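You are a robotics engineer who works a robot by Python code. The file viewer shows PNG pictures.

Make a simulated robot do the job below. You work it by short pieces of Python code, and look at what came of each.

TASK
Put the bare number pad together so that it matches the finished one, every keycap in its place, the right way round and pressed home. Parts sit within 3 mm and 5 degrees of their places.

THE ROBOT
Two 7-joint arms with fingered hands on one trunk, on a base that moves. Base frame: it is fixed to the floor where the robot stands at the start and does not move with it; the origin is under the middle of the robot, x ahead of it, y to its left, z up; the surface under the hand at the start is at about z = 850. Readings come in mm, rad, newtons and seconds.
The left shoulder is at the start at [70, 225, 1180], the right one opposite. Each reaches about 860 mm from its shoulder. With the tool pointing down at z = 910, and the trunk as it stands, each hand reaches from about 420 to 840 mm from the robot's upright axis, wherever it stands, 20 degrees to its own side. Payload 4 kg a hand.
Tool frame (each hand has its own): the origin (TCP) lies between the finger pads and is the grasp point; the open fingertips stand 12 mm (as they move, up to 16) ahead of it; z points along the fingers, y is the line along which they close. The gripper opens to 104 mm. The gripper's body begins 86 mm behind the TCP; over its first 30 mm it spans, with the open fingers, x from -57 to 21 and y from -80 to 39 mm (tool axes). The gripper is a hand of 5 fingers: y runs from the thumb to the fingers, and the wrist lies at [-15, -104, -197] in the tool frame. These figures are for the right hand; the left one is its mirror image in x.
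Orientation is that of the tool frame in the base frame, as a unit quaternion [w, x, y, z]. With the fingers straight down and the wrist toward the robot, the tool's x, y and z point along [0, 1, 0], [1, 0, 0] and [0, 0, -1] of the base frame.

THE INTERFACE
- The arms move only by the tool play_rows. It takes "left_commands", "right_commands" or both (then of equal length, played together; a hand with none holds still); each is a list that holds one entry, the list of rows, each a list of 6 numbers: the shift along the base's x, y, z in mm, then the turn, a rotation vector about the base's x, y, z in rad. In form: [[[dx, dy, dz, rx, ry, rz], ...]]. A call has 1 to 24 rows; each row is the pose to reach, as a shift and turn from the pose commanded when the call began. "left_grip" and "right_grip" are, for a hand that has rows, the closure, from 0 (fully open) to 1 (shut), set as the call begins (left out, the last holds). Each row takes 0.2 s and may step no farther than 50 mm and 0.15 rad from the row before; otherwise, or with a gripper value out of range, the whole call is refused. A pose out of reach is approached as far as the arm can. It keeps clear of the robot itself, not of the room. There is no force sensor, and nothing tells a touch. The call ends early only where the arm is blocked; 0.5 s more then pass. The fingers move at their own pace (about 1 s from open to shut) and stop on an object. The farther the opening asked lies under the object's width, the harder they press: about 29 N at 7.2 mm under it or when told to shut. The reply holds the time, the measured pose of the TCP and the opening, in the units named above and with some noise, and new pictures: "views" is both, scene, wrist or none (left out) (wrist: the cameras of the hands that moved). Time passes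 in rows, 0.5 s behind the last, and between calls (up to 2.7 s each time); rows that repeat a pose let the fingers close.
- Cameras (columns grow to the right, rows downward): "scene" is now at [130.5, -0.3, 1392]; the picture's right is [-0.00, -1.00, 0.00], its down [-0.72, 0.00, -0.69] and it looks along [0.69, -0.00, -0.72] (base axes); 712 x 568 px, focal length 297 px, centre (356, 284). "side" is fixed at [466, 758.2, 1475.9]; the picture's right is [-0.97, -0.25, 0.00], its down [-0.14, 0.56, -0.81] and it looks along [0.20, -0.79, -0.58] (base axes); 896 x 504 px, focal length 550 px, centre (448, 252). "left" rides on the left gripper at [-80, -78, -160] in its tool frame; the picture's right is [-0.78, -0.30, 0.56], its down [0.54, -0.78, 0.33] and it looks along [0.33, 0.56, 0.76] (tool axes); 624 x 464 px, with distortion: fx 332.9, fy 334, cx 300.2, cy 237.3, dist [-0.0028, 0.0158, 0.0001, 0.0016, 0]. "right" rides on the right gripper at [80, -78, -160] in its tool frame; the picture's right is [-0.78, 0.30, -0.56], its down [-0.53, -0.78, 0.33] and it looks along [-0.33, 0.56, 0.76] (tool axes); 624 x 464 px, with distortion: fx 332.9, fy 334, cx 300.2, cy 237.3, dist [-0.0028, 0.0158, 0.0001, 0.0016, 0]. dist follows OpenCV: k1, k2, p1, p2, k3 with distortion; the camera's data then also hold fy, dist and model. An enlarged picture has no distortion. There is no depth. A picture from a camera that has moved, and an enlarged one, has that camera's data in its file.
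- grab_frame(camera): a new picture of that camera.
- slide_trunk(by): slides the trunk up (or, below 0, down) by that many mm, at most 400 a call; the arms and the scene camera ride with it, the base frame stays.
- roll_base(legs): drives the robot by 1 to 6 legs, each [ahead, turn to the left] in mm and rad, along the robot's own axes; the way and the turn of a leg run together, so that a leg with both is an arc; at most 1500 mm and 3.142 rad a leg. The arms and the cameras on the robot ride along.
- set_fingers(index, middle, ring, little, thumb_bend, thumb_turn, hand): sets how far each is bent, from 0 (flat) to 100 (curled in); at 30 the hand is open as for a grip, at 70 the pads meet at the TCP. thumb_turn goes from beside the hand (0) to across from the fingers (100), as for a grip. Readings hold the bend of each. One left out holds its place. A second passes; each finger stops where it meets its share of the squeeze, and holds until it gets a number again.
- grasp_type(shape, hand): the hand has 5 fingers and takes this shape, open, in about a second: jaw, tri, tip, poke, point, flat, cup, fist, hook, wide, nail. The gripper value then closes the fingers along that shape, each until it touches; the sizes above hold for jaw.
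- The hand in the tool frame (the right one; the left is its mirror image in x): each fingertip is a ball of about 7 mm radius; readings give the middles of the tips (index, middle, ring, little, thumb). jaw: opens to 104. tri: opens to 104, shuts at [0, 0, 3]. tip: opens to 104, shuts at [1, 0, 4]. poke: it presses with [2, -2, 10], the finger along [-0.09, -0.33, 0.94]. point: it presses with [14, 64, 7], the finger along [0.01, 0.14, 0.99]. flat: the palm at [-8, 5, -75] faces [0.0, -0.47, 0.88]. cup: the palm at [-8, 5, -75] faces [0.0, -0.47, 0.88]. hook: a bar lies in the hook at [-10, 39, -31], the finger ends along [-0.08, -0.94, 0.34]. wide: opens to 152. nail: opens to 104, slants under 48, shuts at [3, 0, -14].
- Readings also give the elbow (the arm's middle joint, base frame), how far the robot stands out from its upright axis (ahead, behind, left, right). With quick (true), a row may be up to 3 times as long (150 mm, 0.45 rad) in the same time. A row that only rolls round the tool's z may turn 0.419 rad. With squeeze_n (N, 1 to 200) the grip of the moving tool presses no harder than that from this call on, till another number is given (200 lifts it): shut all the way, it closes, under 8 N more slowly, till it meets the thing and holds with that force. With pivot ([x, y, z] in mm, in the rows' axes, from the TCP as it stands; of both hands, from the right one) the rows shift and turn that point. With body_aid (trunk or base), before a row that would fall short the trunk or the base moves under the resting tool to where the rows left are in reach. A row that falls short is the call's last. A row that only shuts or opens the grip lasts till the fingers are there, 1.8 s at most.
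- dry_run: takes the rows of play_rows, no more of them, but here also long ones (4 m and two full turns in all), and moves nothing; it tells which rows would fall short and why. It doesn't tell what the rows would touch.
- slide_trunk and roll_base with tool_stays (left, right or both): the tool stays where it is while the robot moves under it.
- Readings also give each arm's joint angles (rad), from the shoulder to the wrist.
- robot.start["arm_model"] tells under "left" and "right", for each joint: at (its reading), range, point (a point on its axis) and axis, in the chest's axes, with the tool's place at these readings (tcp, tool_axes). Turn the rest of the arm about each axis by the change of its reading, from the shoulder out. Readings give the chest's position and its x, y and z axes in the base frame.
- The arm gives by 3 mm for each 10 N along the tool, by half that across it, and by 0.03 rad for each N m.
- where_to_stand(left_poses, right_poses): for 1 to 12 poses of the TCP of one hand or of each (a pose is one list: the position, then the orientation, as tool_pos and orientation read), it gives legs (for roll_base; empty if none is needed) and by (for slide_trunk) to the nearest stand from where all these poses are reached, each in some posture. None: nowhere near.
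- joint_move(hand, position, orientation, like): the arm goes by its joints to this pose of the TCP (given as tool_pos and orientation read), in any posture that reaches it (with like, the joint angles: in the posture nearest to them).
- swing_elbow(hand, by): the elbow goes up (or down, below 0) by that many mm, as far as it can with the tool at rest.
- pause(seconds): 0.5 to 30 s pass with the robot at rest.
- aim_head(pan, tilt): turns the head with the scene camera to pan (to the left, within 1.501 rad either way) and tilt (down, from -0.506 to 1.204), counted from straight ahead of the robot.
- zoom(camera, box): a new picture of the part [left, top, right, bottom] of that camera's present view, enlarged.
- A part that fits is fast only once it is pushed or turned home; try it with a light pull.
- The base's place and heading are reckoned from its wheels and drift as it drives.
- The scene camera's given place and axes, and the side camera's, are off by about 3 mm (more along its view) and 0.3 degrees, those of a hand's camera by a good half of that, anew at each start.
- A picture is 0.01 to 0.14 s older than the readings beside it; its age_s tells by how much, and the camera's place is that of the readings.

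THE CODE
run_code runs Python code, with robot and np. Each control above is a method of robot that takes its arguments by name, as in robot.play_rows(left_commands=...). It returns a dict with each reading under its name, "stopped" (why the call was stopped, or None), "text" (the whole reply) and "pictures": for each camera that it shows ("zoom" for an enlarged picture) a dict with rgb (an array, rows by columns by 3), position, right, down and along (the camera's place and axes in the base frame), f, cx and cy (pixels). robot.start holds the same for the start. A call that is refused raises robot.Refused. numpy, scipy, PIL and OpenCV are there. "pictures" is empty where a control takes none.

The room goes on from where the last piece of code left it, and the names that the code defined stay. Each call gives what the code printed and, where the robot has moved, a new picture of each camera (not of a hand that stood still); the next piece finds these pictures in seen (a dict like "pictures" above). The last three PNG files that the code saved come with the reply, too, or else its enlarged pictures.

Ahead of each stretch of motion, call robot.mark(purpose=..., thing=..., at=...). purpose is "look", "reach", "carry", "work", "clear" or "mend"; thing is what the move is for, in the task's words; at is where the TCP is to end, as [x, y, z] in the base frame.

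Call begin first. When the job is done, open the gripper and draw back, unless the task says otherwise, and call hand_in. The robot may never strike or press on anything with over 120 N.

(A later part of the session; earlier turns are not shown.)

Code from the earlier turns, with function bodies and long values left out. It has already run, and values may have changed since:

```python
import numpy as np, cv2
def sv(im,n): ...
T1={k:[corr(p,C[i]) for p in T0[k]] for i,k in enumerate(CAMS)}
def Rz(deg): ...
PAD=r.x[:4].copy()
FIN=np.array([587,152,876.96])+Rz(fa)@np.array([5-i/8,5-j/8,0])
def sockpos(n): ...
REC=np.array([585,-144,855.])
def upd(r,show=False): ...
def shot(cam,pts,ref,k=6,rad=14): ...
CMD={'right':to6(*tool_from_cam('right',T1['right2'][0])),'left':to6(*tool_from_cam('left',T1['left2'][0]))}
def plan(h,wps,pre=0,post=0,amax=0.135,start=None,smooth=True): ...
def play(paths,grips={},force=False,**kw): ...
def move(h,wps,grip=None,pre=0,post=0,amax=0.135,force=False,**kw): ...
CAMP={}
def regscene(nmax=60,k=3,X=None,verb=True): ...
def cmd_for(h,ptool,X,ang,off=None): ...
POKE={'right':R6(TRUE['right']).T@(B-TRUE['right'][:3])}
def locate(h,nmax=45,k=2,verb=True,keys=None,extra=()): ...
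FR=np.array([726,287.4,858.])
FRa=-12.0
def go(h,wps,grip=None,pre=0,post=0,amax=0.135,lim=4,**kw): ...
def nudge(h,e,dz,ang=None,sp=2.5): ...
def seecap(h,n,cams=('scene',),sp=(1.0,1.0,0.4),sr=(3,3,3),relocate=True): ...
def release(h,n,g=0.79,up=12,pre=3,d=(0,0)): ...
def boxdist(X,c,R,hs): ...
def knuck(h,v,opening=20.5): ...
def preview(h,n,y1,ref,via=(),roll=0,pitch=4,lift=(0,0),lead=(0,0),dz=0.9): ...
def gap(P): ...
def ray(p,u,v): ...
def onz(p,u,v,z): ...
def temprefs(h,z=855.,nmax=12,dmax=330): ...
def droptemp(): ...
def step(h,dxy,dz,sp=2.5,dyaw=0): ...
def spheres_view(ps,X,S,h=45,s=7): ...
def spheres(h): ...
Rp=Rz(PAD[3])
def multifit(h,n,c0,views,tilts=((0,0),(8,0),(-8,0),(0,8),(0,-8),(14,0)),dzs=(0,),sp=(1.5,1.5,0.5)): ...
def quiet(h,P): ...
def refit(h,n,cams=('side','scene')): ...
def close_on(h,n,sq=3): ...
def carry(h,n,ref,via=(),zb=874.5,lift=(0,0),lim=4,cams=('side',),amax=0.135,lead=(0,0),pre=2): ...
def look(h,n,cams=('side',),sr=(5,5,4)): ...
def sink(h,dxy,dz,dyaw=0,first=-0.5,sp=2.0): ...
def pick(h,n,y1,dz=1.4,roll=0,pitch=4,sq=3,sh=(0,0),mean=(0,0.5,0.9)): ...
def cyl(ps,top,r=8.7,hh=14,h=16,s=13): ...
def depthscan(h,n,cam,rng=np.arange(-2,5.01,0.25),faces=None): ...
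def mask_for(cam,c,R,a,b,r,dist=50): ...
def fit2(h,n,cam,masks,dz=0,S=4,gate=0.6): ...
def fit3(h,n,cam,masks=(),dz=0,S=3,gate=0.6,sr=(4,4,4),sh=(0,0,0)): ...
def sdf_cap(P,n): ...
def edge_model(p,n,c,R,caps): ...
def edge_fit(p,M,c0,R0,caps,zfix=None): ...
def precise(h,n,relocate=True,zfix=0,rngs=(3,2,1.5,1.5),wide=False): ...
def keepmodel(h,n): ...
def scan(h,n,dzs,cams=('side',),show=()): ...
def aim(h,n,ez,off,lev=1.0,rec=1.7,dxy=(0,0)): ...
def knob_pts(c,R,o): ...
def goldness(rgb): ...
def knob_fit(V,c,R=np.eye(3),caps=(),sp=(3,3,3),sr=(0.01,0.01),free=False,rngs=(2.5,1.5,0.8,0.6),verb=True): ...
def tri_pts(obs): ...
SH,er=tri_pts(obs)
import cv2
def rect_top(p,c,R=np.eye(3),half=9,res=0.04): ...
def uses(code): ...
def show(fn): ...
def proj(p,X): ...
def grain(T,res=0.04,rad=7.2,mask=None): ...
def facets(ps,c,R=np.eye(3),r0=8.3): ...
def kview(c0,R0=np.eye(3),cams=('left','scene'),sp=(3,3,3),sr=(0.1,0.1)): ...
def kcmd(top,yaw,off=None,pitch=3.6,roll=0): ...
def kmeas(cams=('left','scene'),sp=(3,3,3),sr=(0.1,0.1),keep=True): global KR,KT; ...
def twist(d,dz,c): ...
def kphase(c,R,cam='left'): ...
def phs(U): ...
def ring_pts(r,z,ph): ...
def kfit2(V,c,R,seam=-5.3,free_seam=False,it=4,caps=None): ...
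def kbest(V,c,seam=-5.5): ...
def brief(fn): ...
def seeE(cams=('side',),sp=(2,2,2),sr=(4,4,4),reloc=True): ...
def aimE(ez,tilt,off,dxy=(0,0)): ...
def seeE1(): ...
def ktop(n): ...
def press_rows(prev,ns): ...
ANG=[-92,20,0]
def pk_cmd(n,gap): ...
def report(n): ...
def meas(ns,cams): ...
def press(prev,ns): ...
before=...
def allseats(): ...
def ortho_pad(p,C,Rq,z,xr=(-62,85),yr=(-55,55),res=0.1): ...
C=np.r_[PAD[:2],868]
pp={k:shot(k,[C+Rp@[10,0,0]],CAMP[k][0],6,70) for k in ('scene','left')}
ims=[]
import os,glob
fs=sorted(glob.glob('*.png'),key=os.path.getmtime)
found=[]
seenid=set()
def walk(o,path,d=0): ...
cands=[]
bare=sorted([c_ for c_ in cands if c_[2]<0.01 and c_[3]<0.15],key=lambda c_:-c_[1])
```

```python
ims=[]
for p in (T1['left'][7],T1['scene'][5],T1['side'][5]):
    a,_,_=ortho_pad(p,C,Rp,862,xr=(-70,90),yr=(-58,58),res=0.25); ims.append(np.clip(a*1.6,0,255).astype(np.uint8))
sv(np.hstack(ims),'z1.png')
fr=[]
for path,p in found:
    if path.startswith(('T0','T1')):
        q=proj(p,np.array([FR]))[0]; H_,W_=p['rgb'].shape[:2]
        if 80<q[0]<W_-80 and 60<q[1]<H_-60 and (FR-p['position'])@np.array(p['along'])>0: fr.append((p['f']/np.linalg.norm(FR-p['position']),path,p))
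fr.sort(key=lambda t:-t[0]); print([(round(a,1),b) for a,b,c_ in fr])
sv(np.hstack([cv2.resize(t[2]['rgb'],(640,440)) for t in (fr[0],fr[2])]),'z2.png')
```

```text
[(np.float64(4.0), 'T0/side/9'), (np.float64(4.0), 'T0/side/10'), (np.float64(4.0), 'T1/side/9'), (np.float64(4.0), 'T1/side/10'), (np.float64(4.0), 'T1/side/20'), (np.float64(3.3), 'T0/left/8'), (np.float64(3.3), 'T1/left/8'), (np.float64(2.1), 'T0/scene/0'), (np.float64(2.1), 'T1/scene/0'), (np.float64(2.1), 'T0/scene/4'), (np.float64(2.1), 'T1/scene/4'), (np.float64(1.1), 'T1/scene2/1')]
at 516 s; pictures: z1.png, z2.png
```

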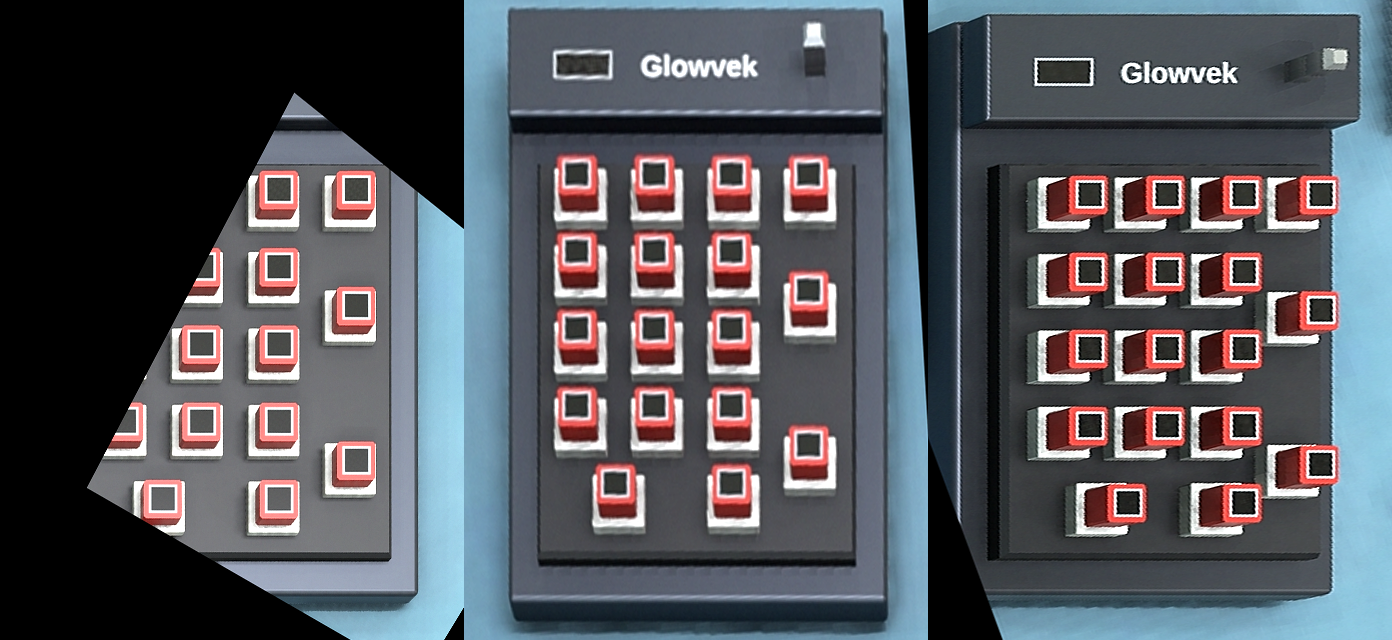

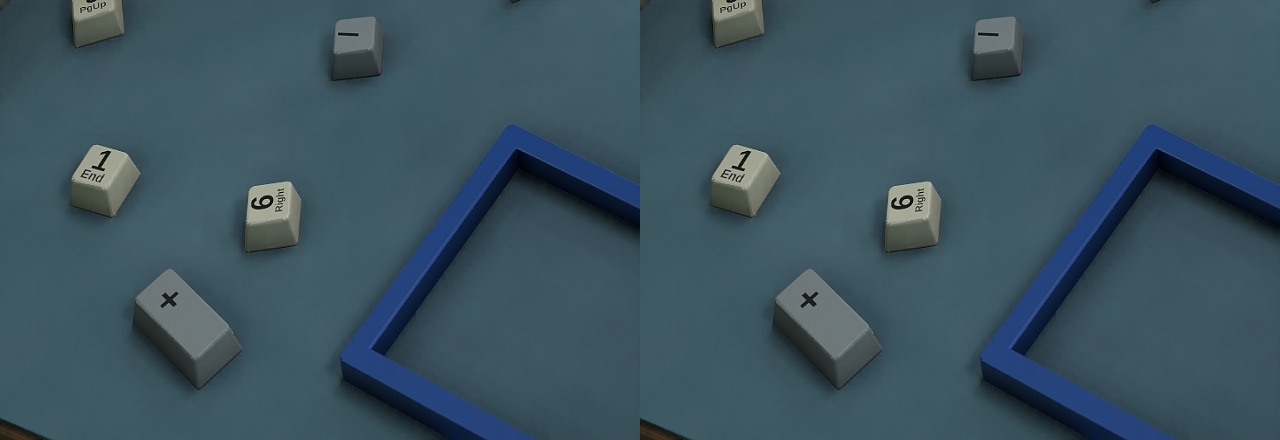

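```python
def frame_pose(cam='scene'):
    p=shot(cam,[C],CAMP[cam][0],6,66)[0]
    a,xs,ys=ortho_pad(p,C,Rp,868,xr=(-63,63),yr=(-53,53),res=0.05); a=a.astype(float)
    b=cv2.GaussianBlur(a[...,2]-0.5*(a[...,0]+a[...,1]),(0,0),3)
    def edge_y(x0,x1,y0):
        m=(xs>x0)&(xs<x1); pr=b[m].mean(0); k=np.abs(ys-y0)<1.6; g=np.abs(np.gradient(pr))[k]; w=np.maximum(g-0.5*g.max(),0); return (ys[k]*w).sum()/w.sum()
    def edge_x(y0,y1,x0):
        m=(ys>y0)&(ys<y1); pr=b[:,m].mean(1); k=np.abs(xs-x0)<1.6; g=np.abs(np.gradient(pr))[k]; w=np.maximum(g-0.5*g.max(),0); return (xs[k]*w).sum()/w.sum()
    f_=[edge_y(40,52,47.5),edge_y(40,52,-47.5)]; n_=[edge_y(-52,-40,47.5),edge_y(-52,-40,-47.5)]
    print(cam,'far y',np.round(f_,2),'near y',np.round(n_,2),'yc',round((sum(f_)+sum(n_))/4,2),'yaw',round(np.degrees((sum(f_)-sum(n_))/2/92),2),'far outer x',round(edge_x(-15,15,57.3),2),'near inner x',round(edge_x(-15,15,-49.7),2))
frame_pose()
_kt=ktop
def ktop(n):
    if n=='FL': return np.r_[(np.r_[PAD[:3]]+Rp@[0,44.6,0])[:2],868.0]
    if n=='FR': return np.r_[(np.r_[PAD[:3]]+Rp@[0,-44.6,0])[:2],868.0]
    return _kt(n)
off=np.array([0.3,0.0,5.0,0.1,0.0,-0.1]); POKE['left']=np.array([-2.3,0.2,3.3])
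def pk_cmd(n,gap): return cmd_for('left',POKE['left'],ktop(n)+[0,0,7.0+gap],ANG,off)
w0=pk_cmd('FL',7); wa=[(w0+[0,22,28,0,0,0],45),(w0,18)]
P=plan('left',wa+[(pk_cmd('FL',-6),10),(pk_cmd('FL',22),30),(pk_cmd('FR',22),45),(pk_cmd('FR',-6),30)]); q=quiet('left',P); print(q,np.round(P[:10]))
if q=='ok':
    robot.mark(purpose='reach',thing='blue frame',at=[float(x) for x in w0[:3]])
    move('left',wa)
    report('FL')
```

```text
scene far y [ 48.1  -47.34] near y [ 47.39 -48.11] yc 0.01 yaw 0.46 far outer x 57.37 near inner x -50.05
ok [[590. 287. 931. -92.   8.   0.]
 [590. 244. 926. -92.  10.   0.]
 [589. 202. 922. -92.  12.   0.]
 [589. 159. 917. -92.  15.   0.]
 [589. 116. 913. -92.  18.   0.]
 [589.  81. 906. -92.  19.   0.]
 [589.  62. 894. -92.  20.   0.]
 [589.  51. 880. -92.  20.   0.]
 [589.  51. 874. -92.  20.   0.]
 [589.  51. 867. -92.  20.   0.]]
left n 8 cmd [588.57  51.49 880.03 -92.1   20.     0.1 ] read-cmd [-1.67  0.71  4.37  0.14  0.04 -0.22] w 0.2 tips [-2.6, 1.0, 4.1] [-6.0, -3.5, -41.4] chest z 1084.1
reg n=17 in=16 med=0.04 [ 1.64  0.77 -0.83] [ 0.04 -0.16 -0.23] out: ['F.']
left true [589.16  51.64 883.02 -92.31  19.97   0.04] true-cmd [ 0.6   0.15  2.99 -0.21 -0.03 -0.06]
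tip [-2.6  1.   4.1] ball-top [-0.05 -0.85 11.51]
at 519 s; pictures: scene, left, side, z1.png
```

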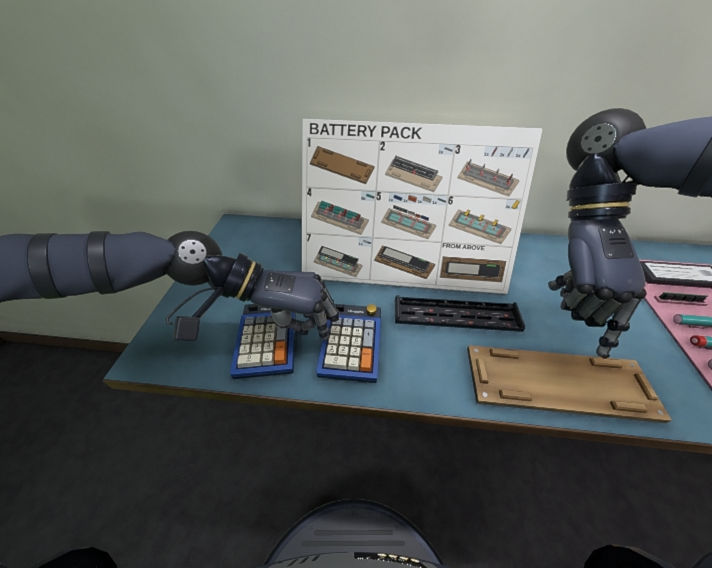

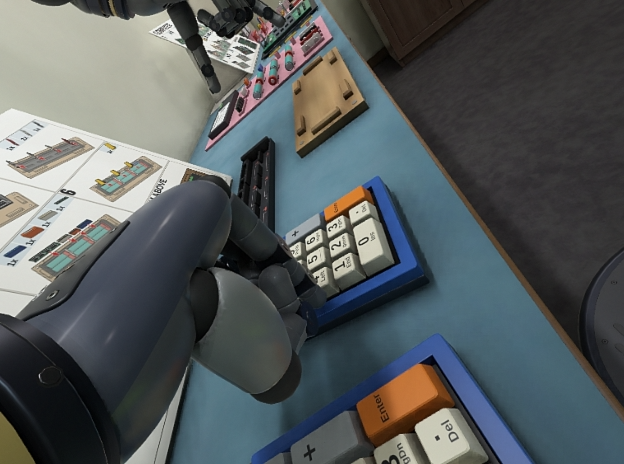

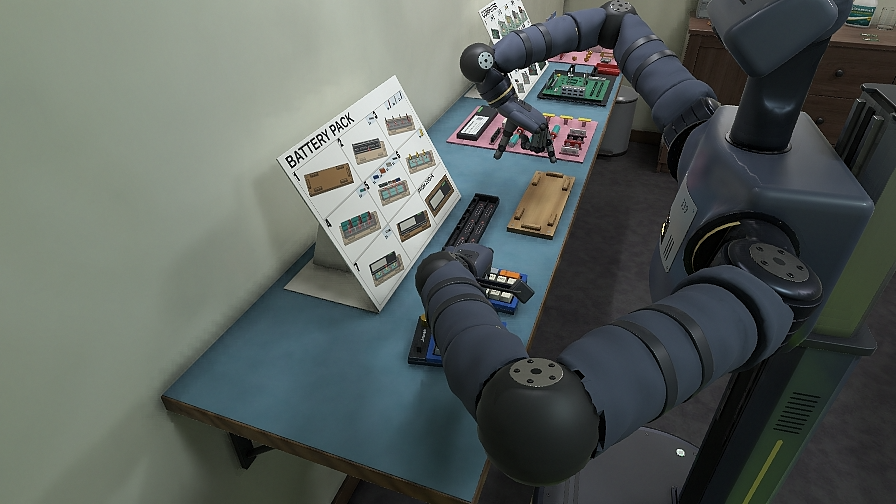

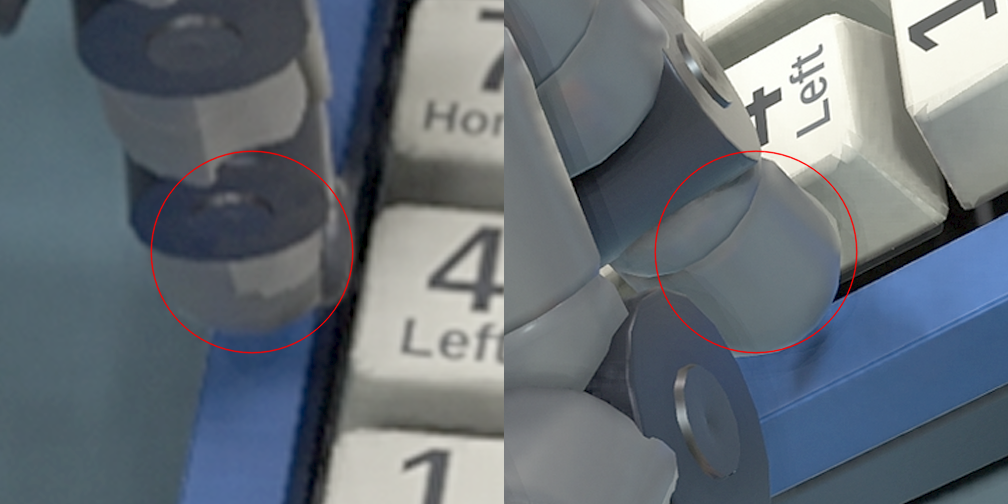

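```python
s=CMD['left'].copy()
P=np.array([s+[0,-0.7,-5,0,0,0],s+[0,-0.7,-8.5,0,0,0],s+[0,-0.7,-11.2,0,0,0]])
robot.mark(purpose='work',thing='blue frame',at=[float(x) for x in P[-1][:3]])
play({'left':P})
report('FL')
frame_pose()
```

```text
left n 3 cmd [588.57  50.79 868.83 -92.1   20.     0.1 ] read-cmd [0.53 1.11 7.57 0.1  0.17 0.02] w 0.2 tips [-2.6, 1.0, 4.1] [-6.0, -3.5, -41.4] chest z 1084.2
reg n=18 in=17 med=0.04 [ 1.44  0.41 -0.3 ] [-0.05 -0.24 -0.21] out: ['F.']
left true [589.39  50.99 875.15 -92.4   20.08   0.23] true-cmd [ 0.82  0.2   6.31 -0.3   0.08  0.13]
tip [-2.6  1.   4.1] ball-top [ 0.18 -1.5   3.63]
scene far y [ 47.66 -47.35] near y [ 47.39 -48.1 ] yc -0.1 yaw 0.32 far outer x 57.36 near inner x -50.04
at 520 s; pictures: scene, left, side, z1.png
```

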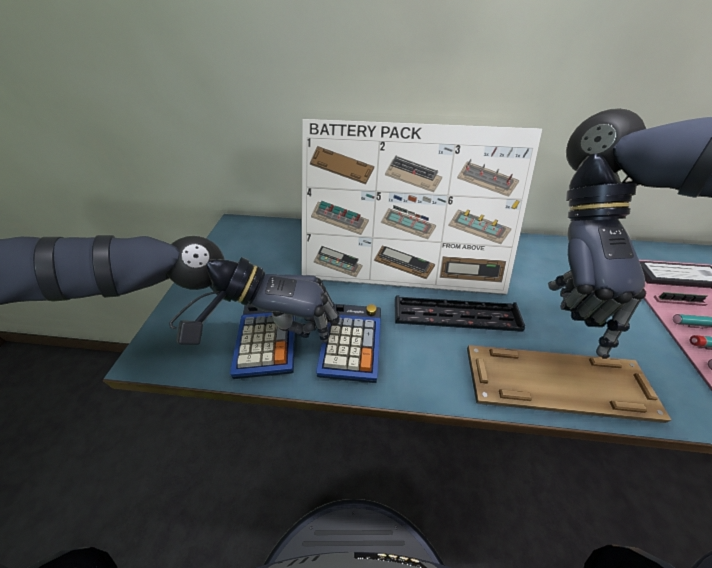

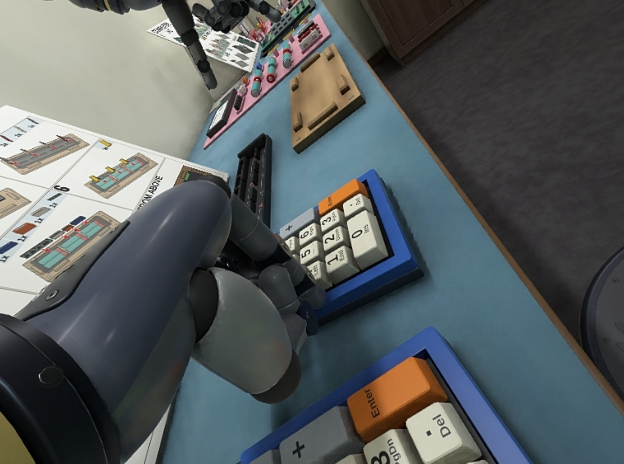

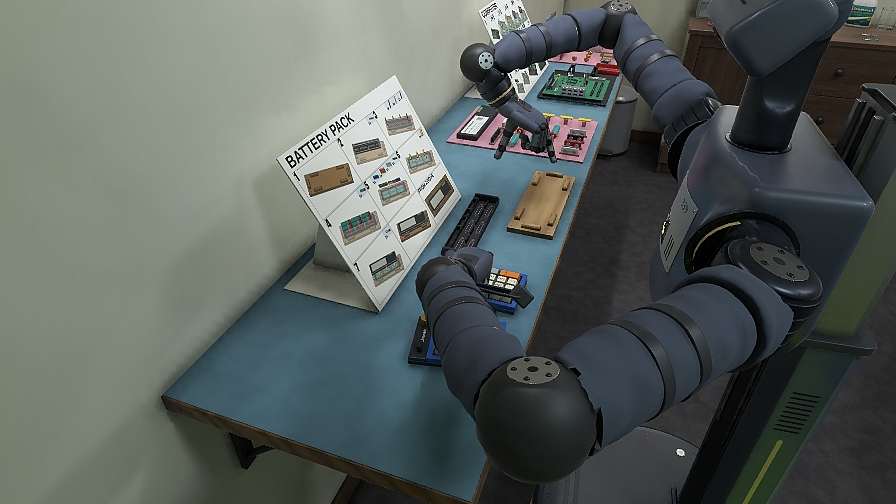

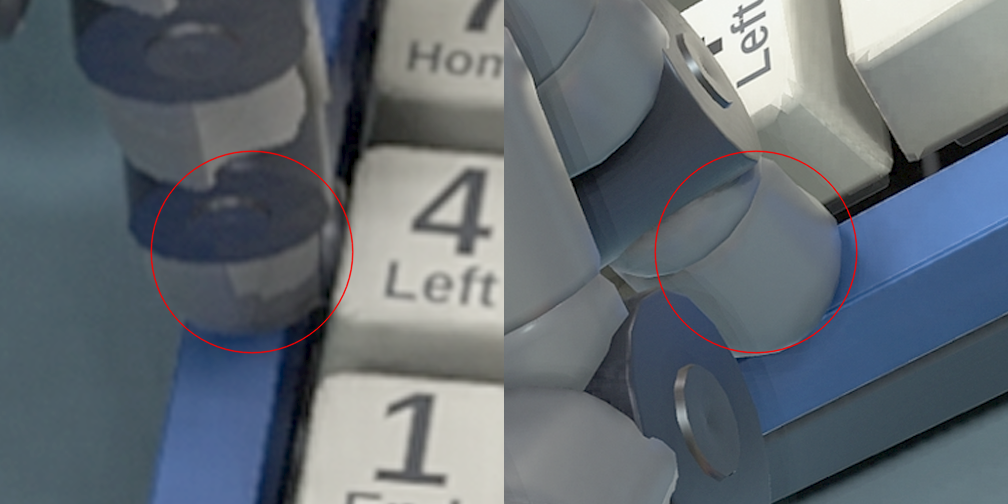

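```python
off=np.array([0.6,0.15,3.0,-0.2,0.0,0.0]); POKE['left']=np.array([-2.3,0.2,3.3])
s=CMD['left'].copy()
d=ktop('FR')-ktop('FL')+np.array([0,-0.2,0])
e_=s.copy(); e_[:3]+=d; e_[1]+=0.7
P=np.array([s+[0,0,14,0,0,0],s+[0,-3,29,0,0,0],(s+e_)/2+[0,0,33,0,0,0],e_+[0,2,29,0,0,0],e_+[0,0,17,0,0,0],e_+[0,0,7,0,0,0],e_+[0,0,3,0,0,0],e_])
print(np.round(P,1),np.linalg.norm(np.diff(P[:,:3],axis=0),axis=1))
robot.mark(purpose='work',thing='blue frame',at=[float(x) for x in e_[:3]])
play({'left':P})
report('FR')
```

```text
[[588.6  50.8 882.8 -92.1  20.    0.1]
 [588.6  47.8 897.8 -92.1  20.    0.1]
 [583.8   6.7 901.8 -92.1  20.    0.1]
 [579.1 -35.4 897.8 -92.1  20.    0.1]
 [579.1 -37.4 885.8 -92.1  20.    0.1]
 [579.1 -37.4 875.8 -92.1  20.    0.1]
 [579.1 -37.4 871.8 -92.1  20.    0.1]
 [579.1 -37.4 868.8 -92.1  20.    0.1]] [15.3  41.56 42.55 12.17 10.    4.    3.  ]
left n 8 cmd [579.12 -37.41 868.83 -92.1   20.     0.1 ] read-cmd [-1.62  3.11  7.17  0.1   0.17  0.02] w 0.2 tips [-2.6, 1.0, 4.1] [-6.0, -3.5, -41.4] chest z 1084.3
reg n=16 in=16 med=0.05 [ 1.87  1.04 -0.56] [ 0.05 -0.21 -0.17] out: []
left true [578.93 -36.42 874.88 -92.31  20.08   0.29] true-cmd [-0.19  0.98  6.05 -0.21  0.08  0.19]
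tip [-2.6  1.   4.1] ball-top [-0.82 -0.23  3.36]
at 521 s; pictures: scene, left, side, z1.png
```

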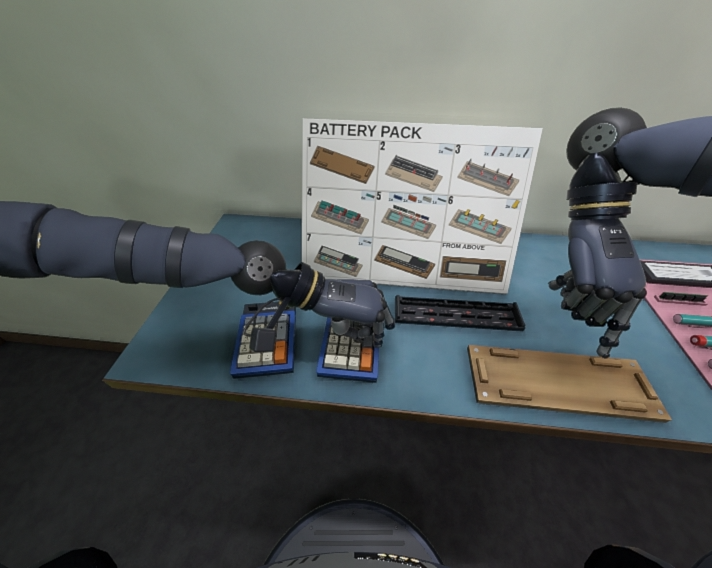

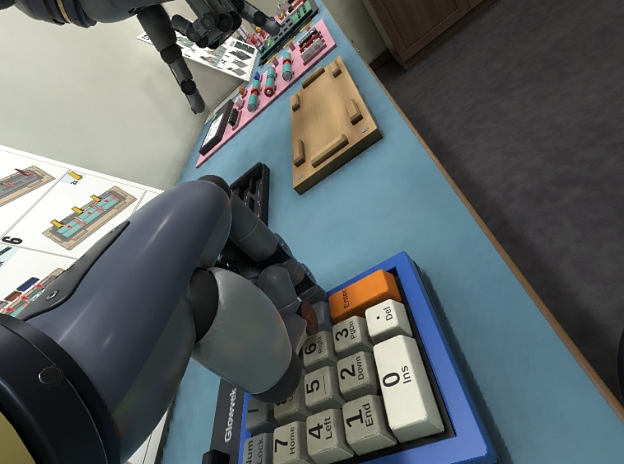

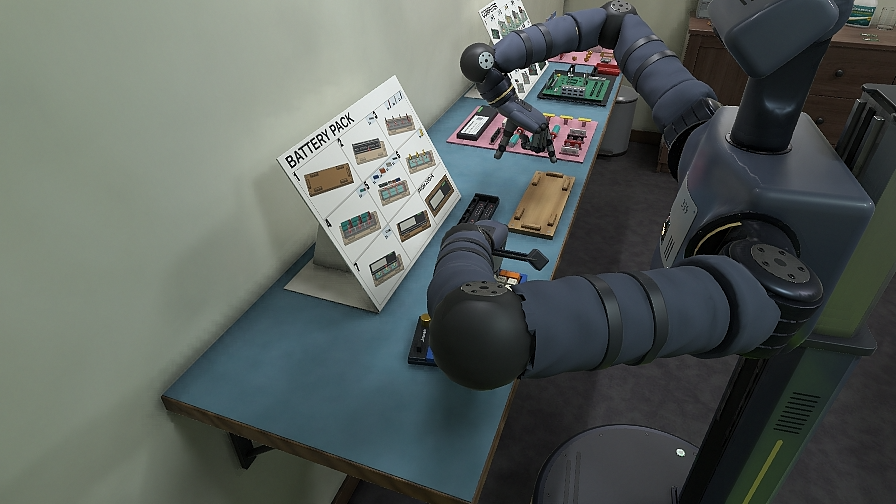

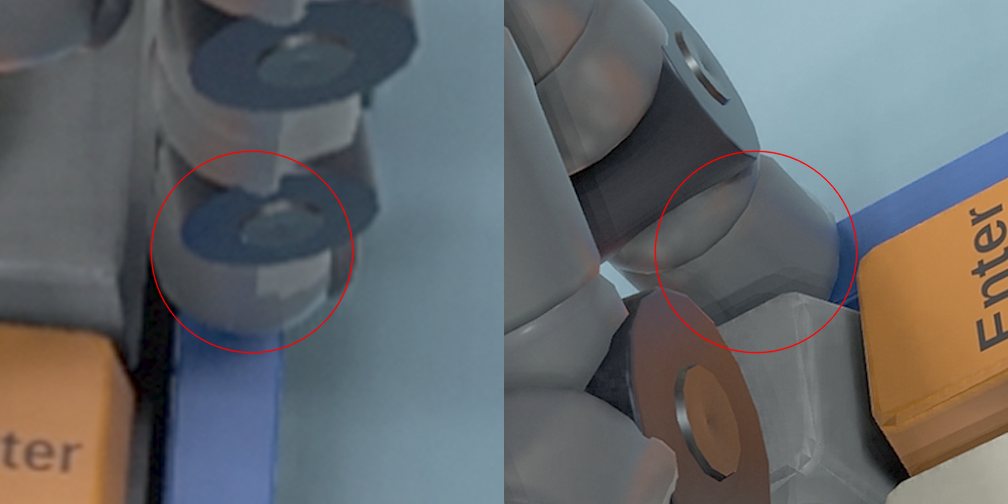

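```python
s=CMD['left'].copy()
w=[(s+[0,0,32,0,0,0],16),(s+[2,35,52,0,-2,0],42),(np.array([590,345,945,-92,5,0.]),46)]
P=plan('left',w); q=quiet('left',P); print(len(P),q)
robot.mark(purpose='clear',thing='number pad',at=[590,345,945])
go('left',w)
r=upd(robot.grasp_type(shape='jaw',hand='left')); print(r['left_grip_width'],r['right_grip_width'])
locate('left'); regscene()
frame_pose()
after2=allseats(); A2=np.array([after2[n] for n in before]); print(np.round(A2.mean(0),2),np.round(A2.std(0),2),np.round(np.abs(A2-[0,876.7,0]).max(0),2))
c,R,img,V=kview(np.r_[SH[:2],879.5],np.eye(3),('scene','left'),(2,2,2),(0.1,0.1)); print(c-np.r_[SH[:2],879.5])
z=robot.zoom(camera='scene',box=[222,285,392,395])['pictures']['zoom']; sv(z['rgb'],'z1.png')
z=robot.zoom(camera='side',box=[385,245,565,380])['pictures']['zoom']; sv(z['rgb'],'z2.png')
z=robot.zoom(camera='left',box=[205,40,385,240])['pictures']['zoom']; sv(z['rgb'],'z3.png')
```

```text
11 ok
left n 11 cmd [590. 345. 945. -92.   5.   0.] read-cmd [-0.5   0.    6.3   0.4   0.04 -0.04] w 0.2 tips [-2.6, 1.0, 4.1] [-6.0, -3.5, -41.4] chest z 1085.0
93.3 101.8
reg n=38 in=37 med=0.09 [ 1.85 -1.79  0.08] [ 0.18 -0.15 -0.22] out: ['F/']
left true [592.28 343.28 949.38 -91.88   4.81   0.09] true-cmd [ 2.28 -1.72  4.38  0.12 -0.19  0.09]
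reg n=60 in=60 med=0.07 [-1.51 -2.27  1.68] [-0.19  0.14 -0.08] out: []
scene far y [ 48.09 -47.35] near y [ 47.41 -48.08] yc 0.02 yaw 0.44 far outer x 57.35 near inner x -50.06
[ -0.   876.71  -0.11] [0.04 0.06 0.56] [0.12 0.17 1.71]
knob [648.98 -31.23 879.57] tilt [-0.08 -0.03] {'r': np.float64(8.732712268443622), 'H': np.float64(14.473592226831606), 'ch': 0.6} [('scene', 95, 61), ('left', 94, 68)]
[-0.05  0.12  0.07]
at 525 s; pictures: scene, left, side, z1.png, z2.png, z3.png
```

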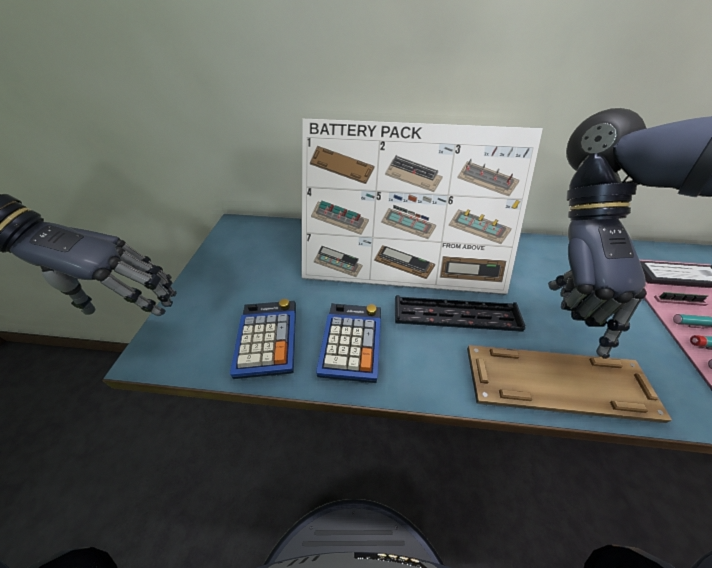

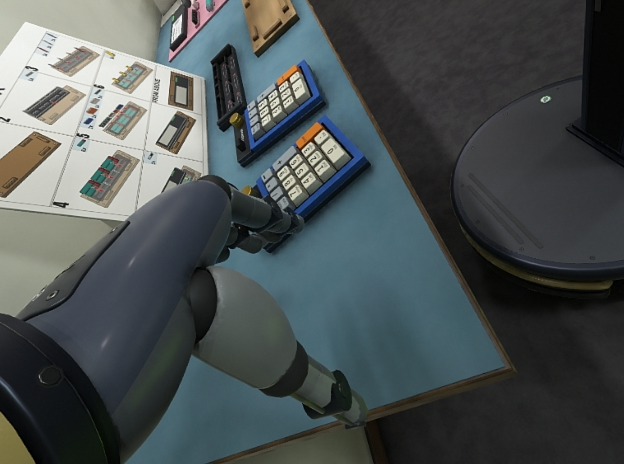

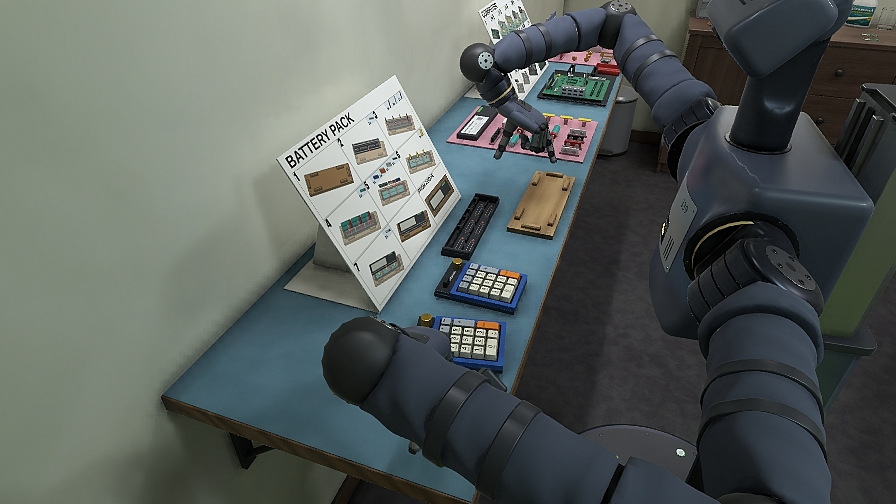

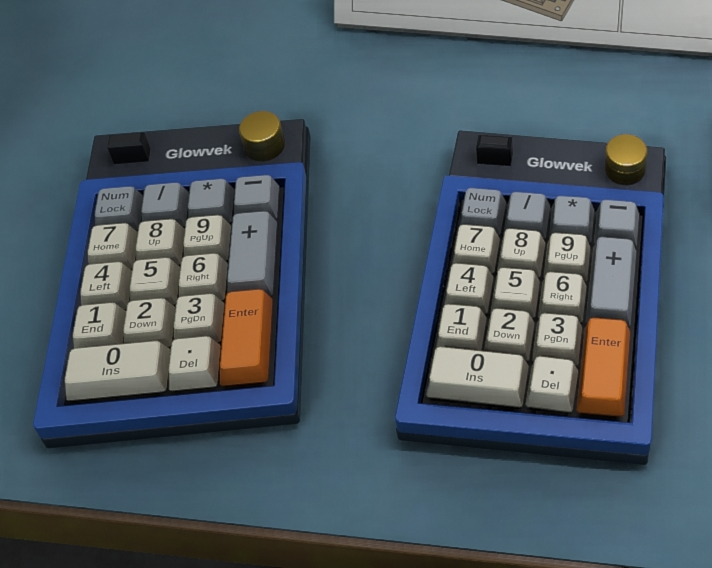

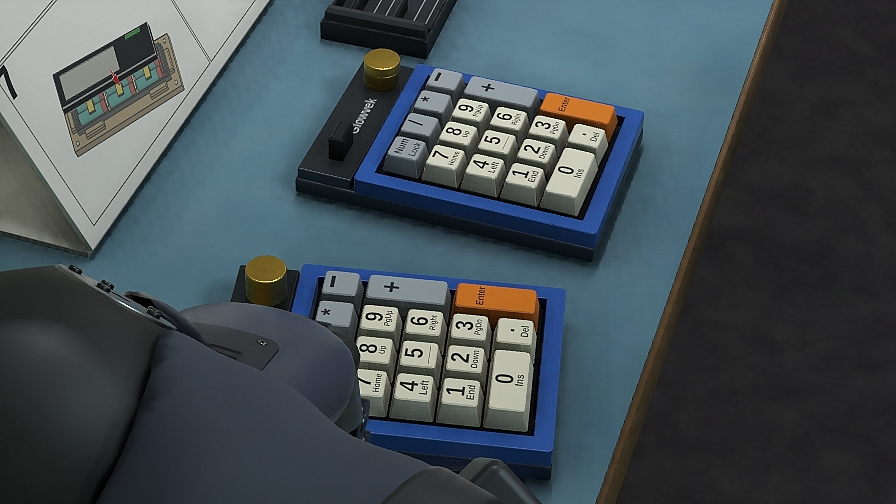

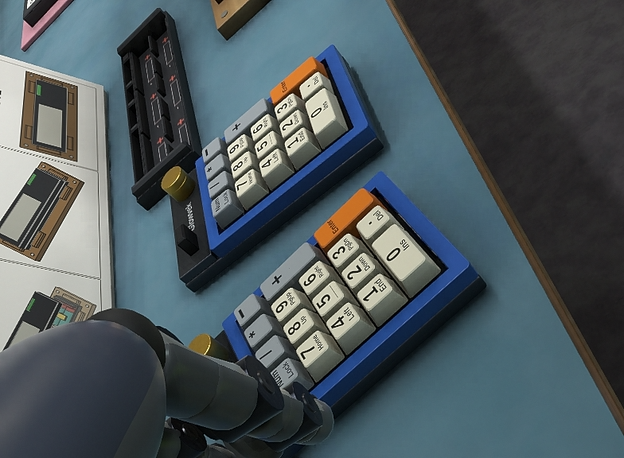

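```python
p=shot('scene',[np.array([640.,95,868])],CAMP['scene'][0],6,90)[0]
# finished pad's heading from its knob and centre
a_b=np.arctan2(*(SH[:2]-PAD[:2])[::-1]); a_f=np.arctan2(129-FIN[1],662-FIN[0])
cf,Rf_,_,_=kview(np.array([662,129,879.5]),np.eye(3),('scene','side'),(3,3,1),(0.1,0.1))
a_f=np.arctan2(cf[1]-FIN[1],cf[0]-FIN[0]); yf=PAD[3]+np.degrees(a_f-a_b); print(cf,yf)
ims=[]
for Cq,Rq in ((np.r_[FIN[:2],0],Rz(yf)),(np.r_[PAD[:2],0],Rp)):
    X0=np.r_[Cq[:2],868]+Rq@[70,28,0]
    pz=shot('scene',[X0],CAMP['scene'][0],6,20)[0]
    a,xs,ys=ortho_pad(pz,Cq,Rq,865,xr=(54,92),yr=(8,50),res=0.08)
    ims.append(np.clip(255*(a/255.)**0.55,0,255).astype(np.uint8))
sv(np.hstack(ims),'z1.png')
```

```text
knob [661.96 128.95 879.49] tilt [0.03 0.  ] {'r': np.float64(8.732714017906432), 'H': np.float64(14.473540818817325), 'ch': 0.6} [('scene', 96, 70), ('side', 93, 44)]
[661.96 128.95 879.49] 6.199070030372659
at 525 s; pictures: z1.png
```

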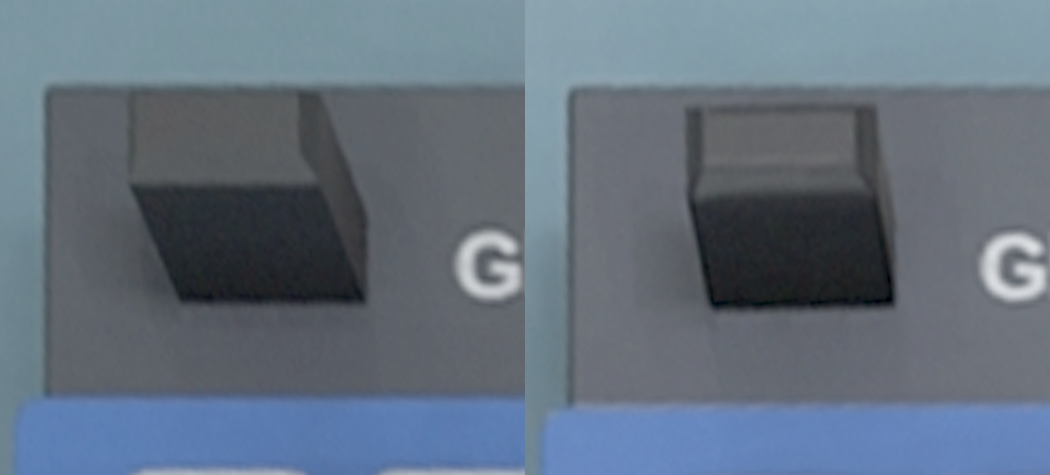

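Request:
hand_in()

```text
Handed in.
```

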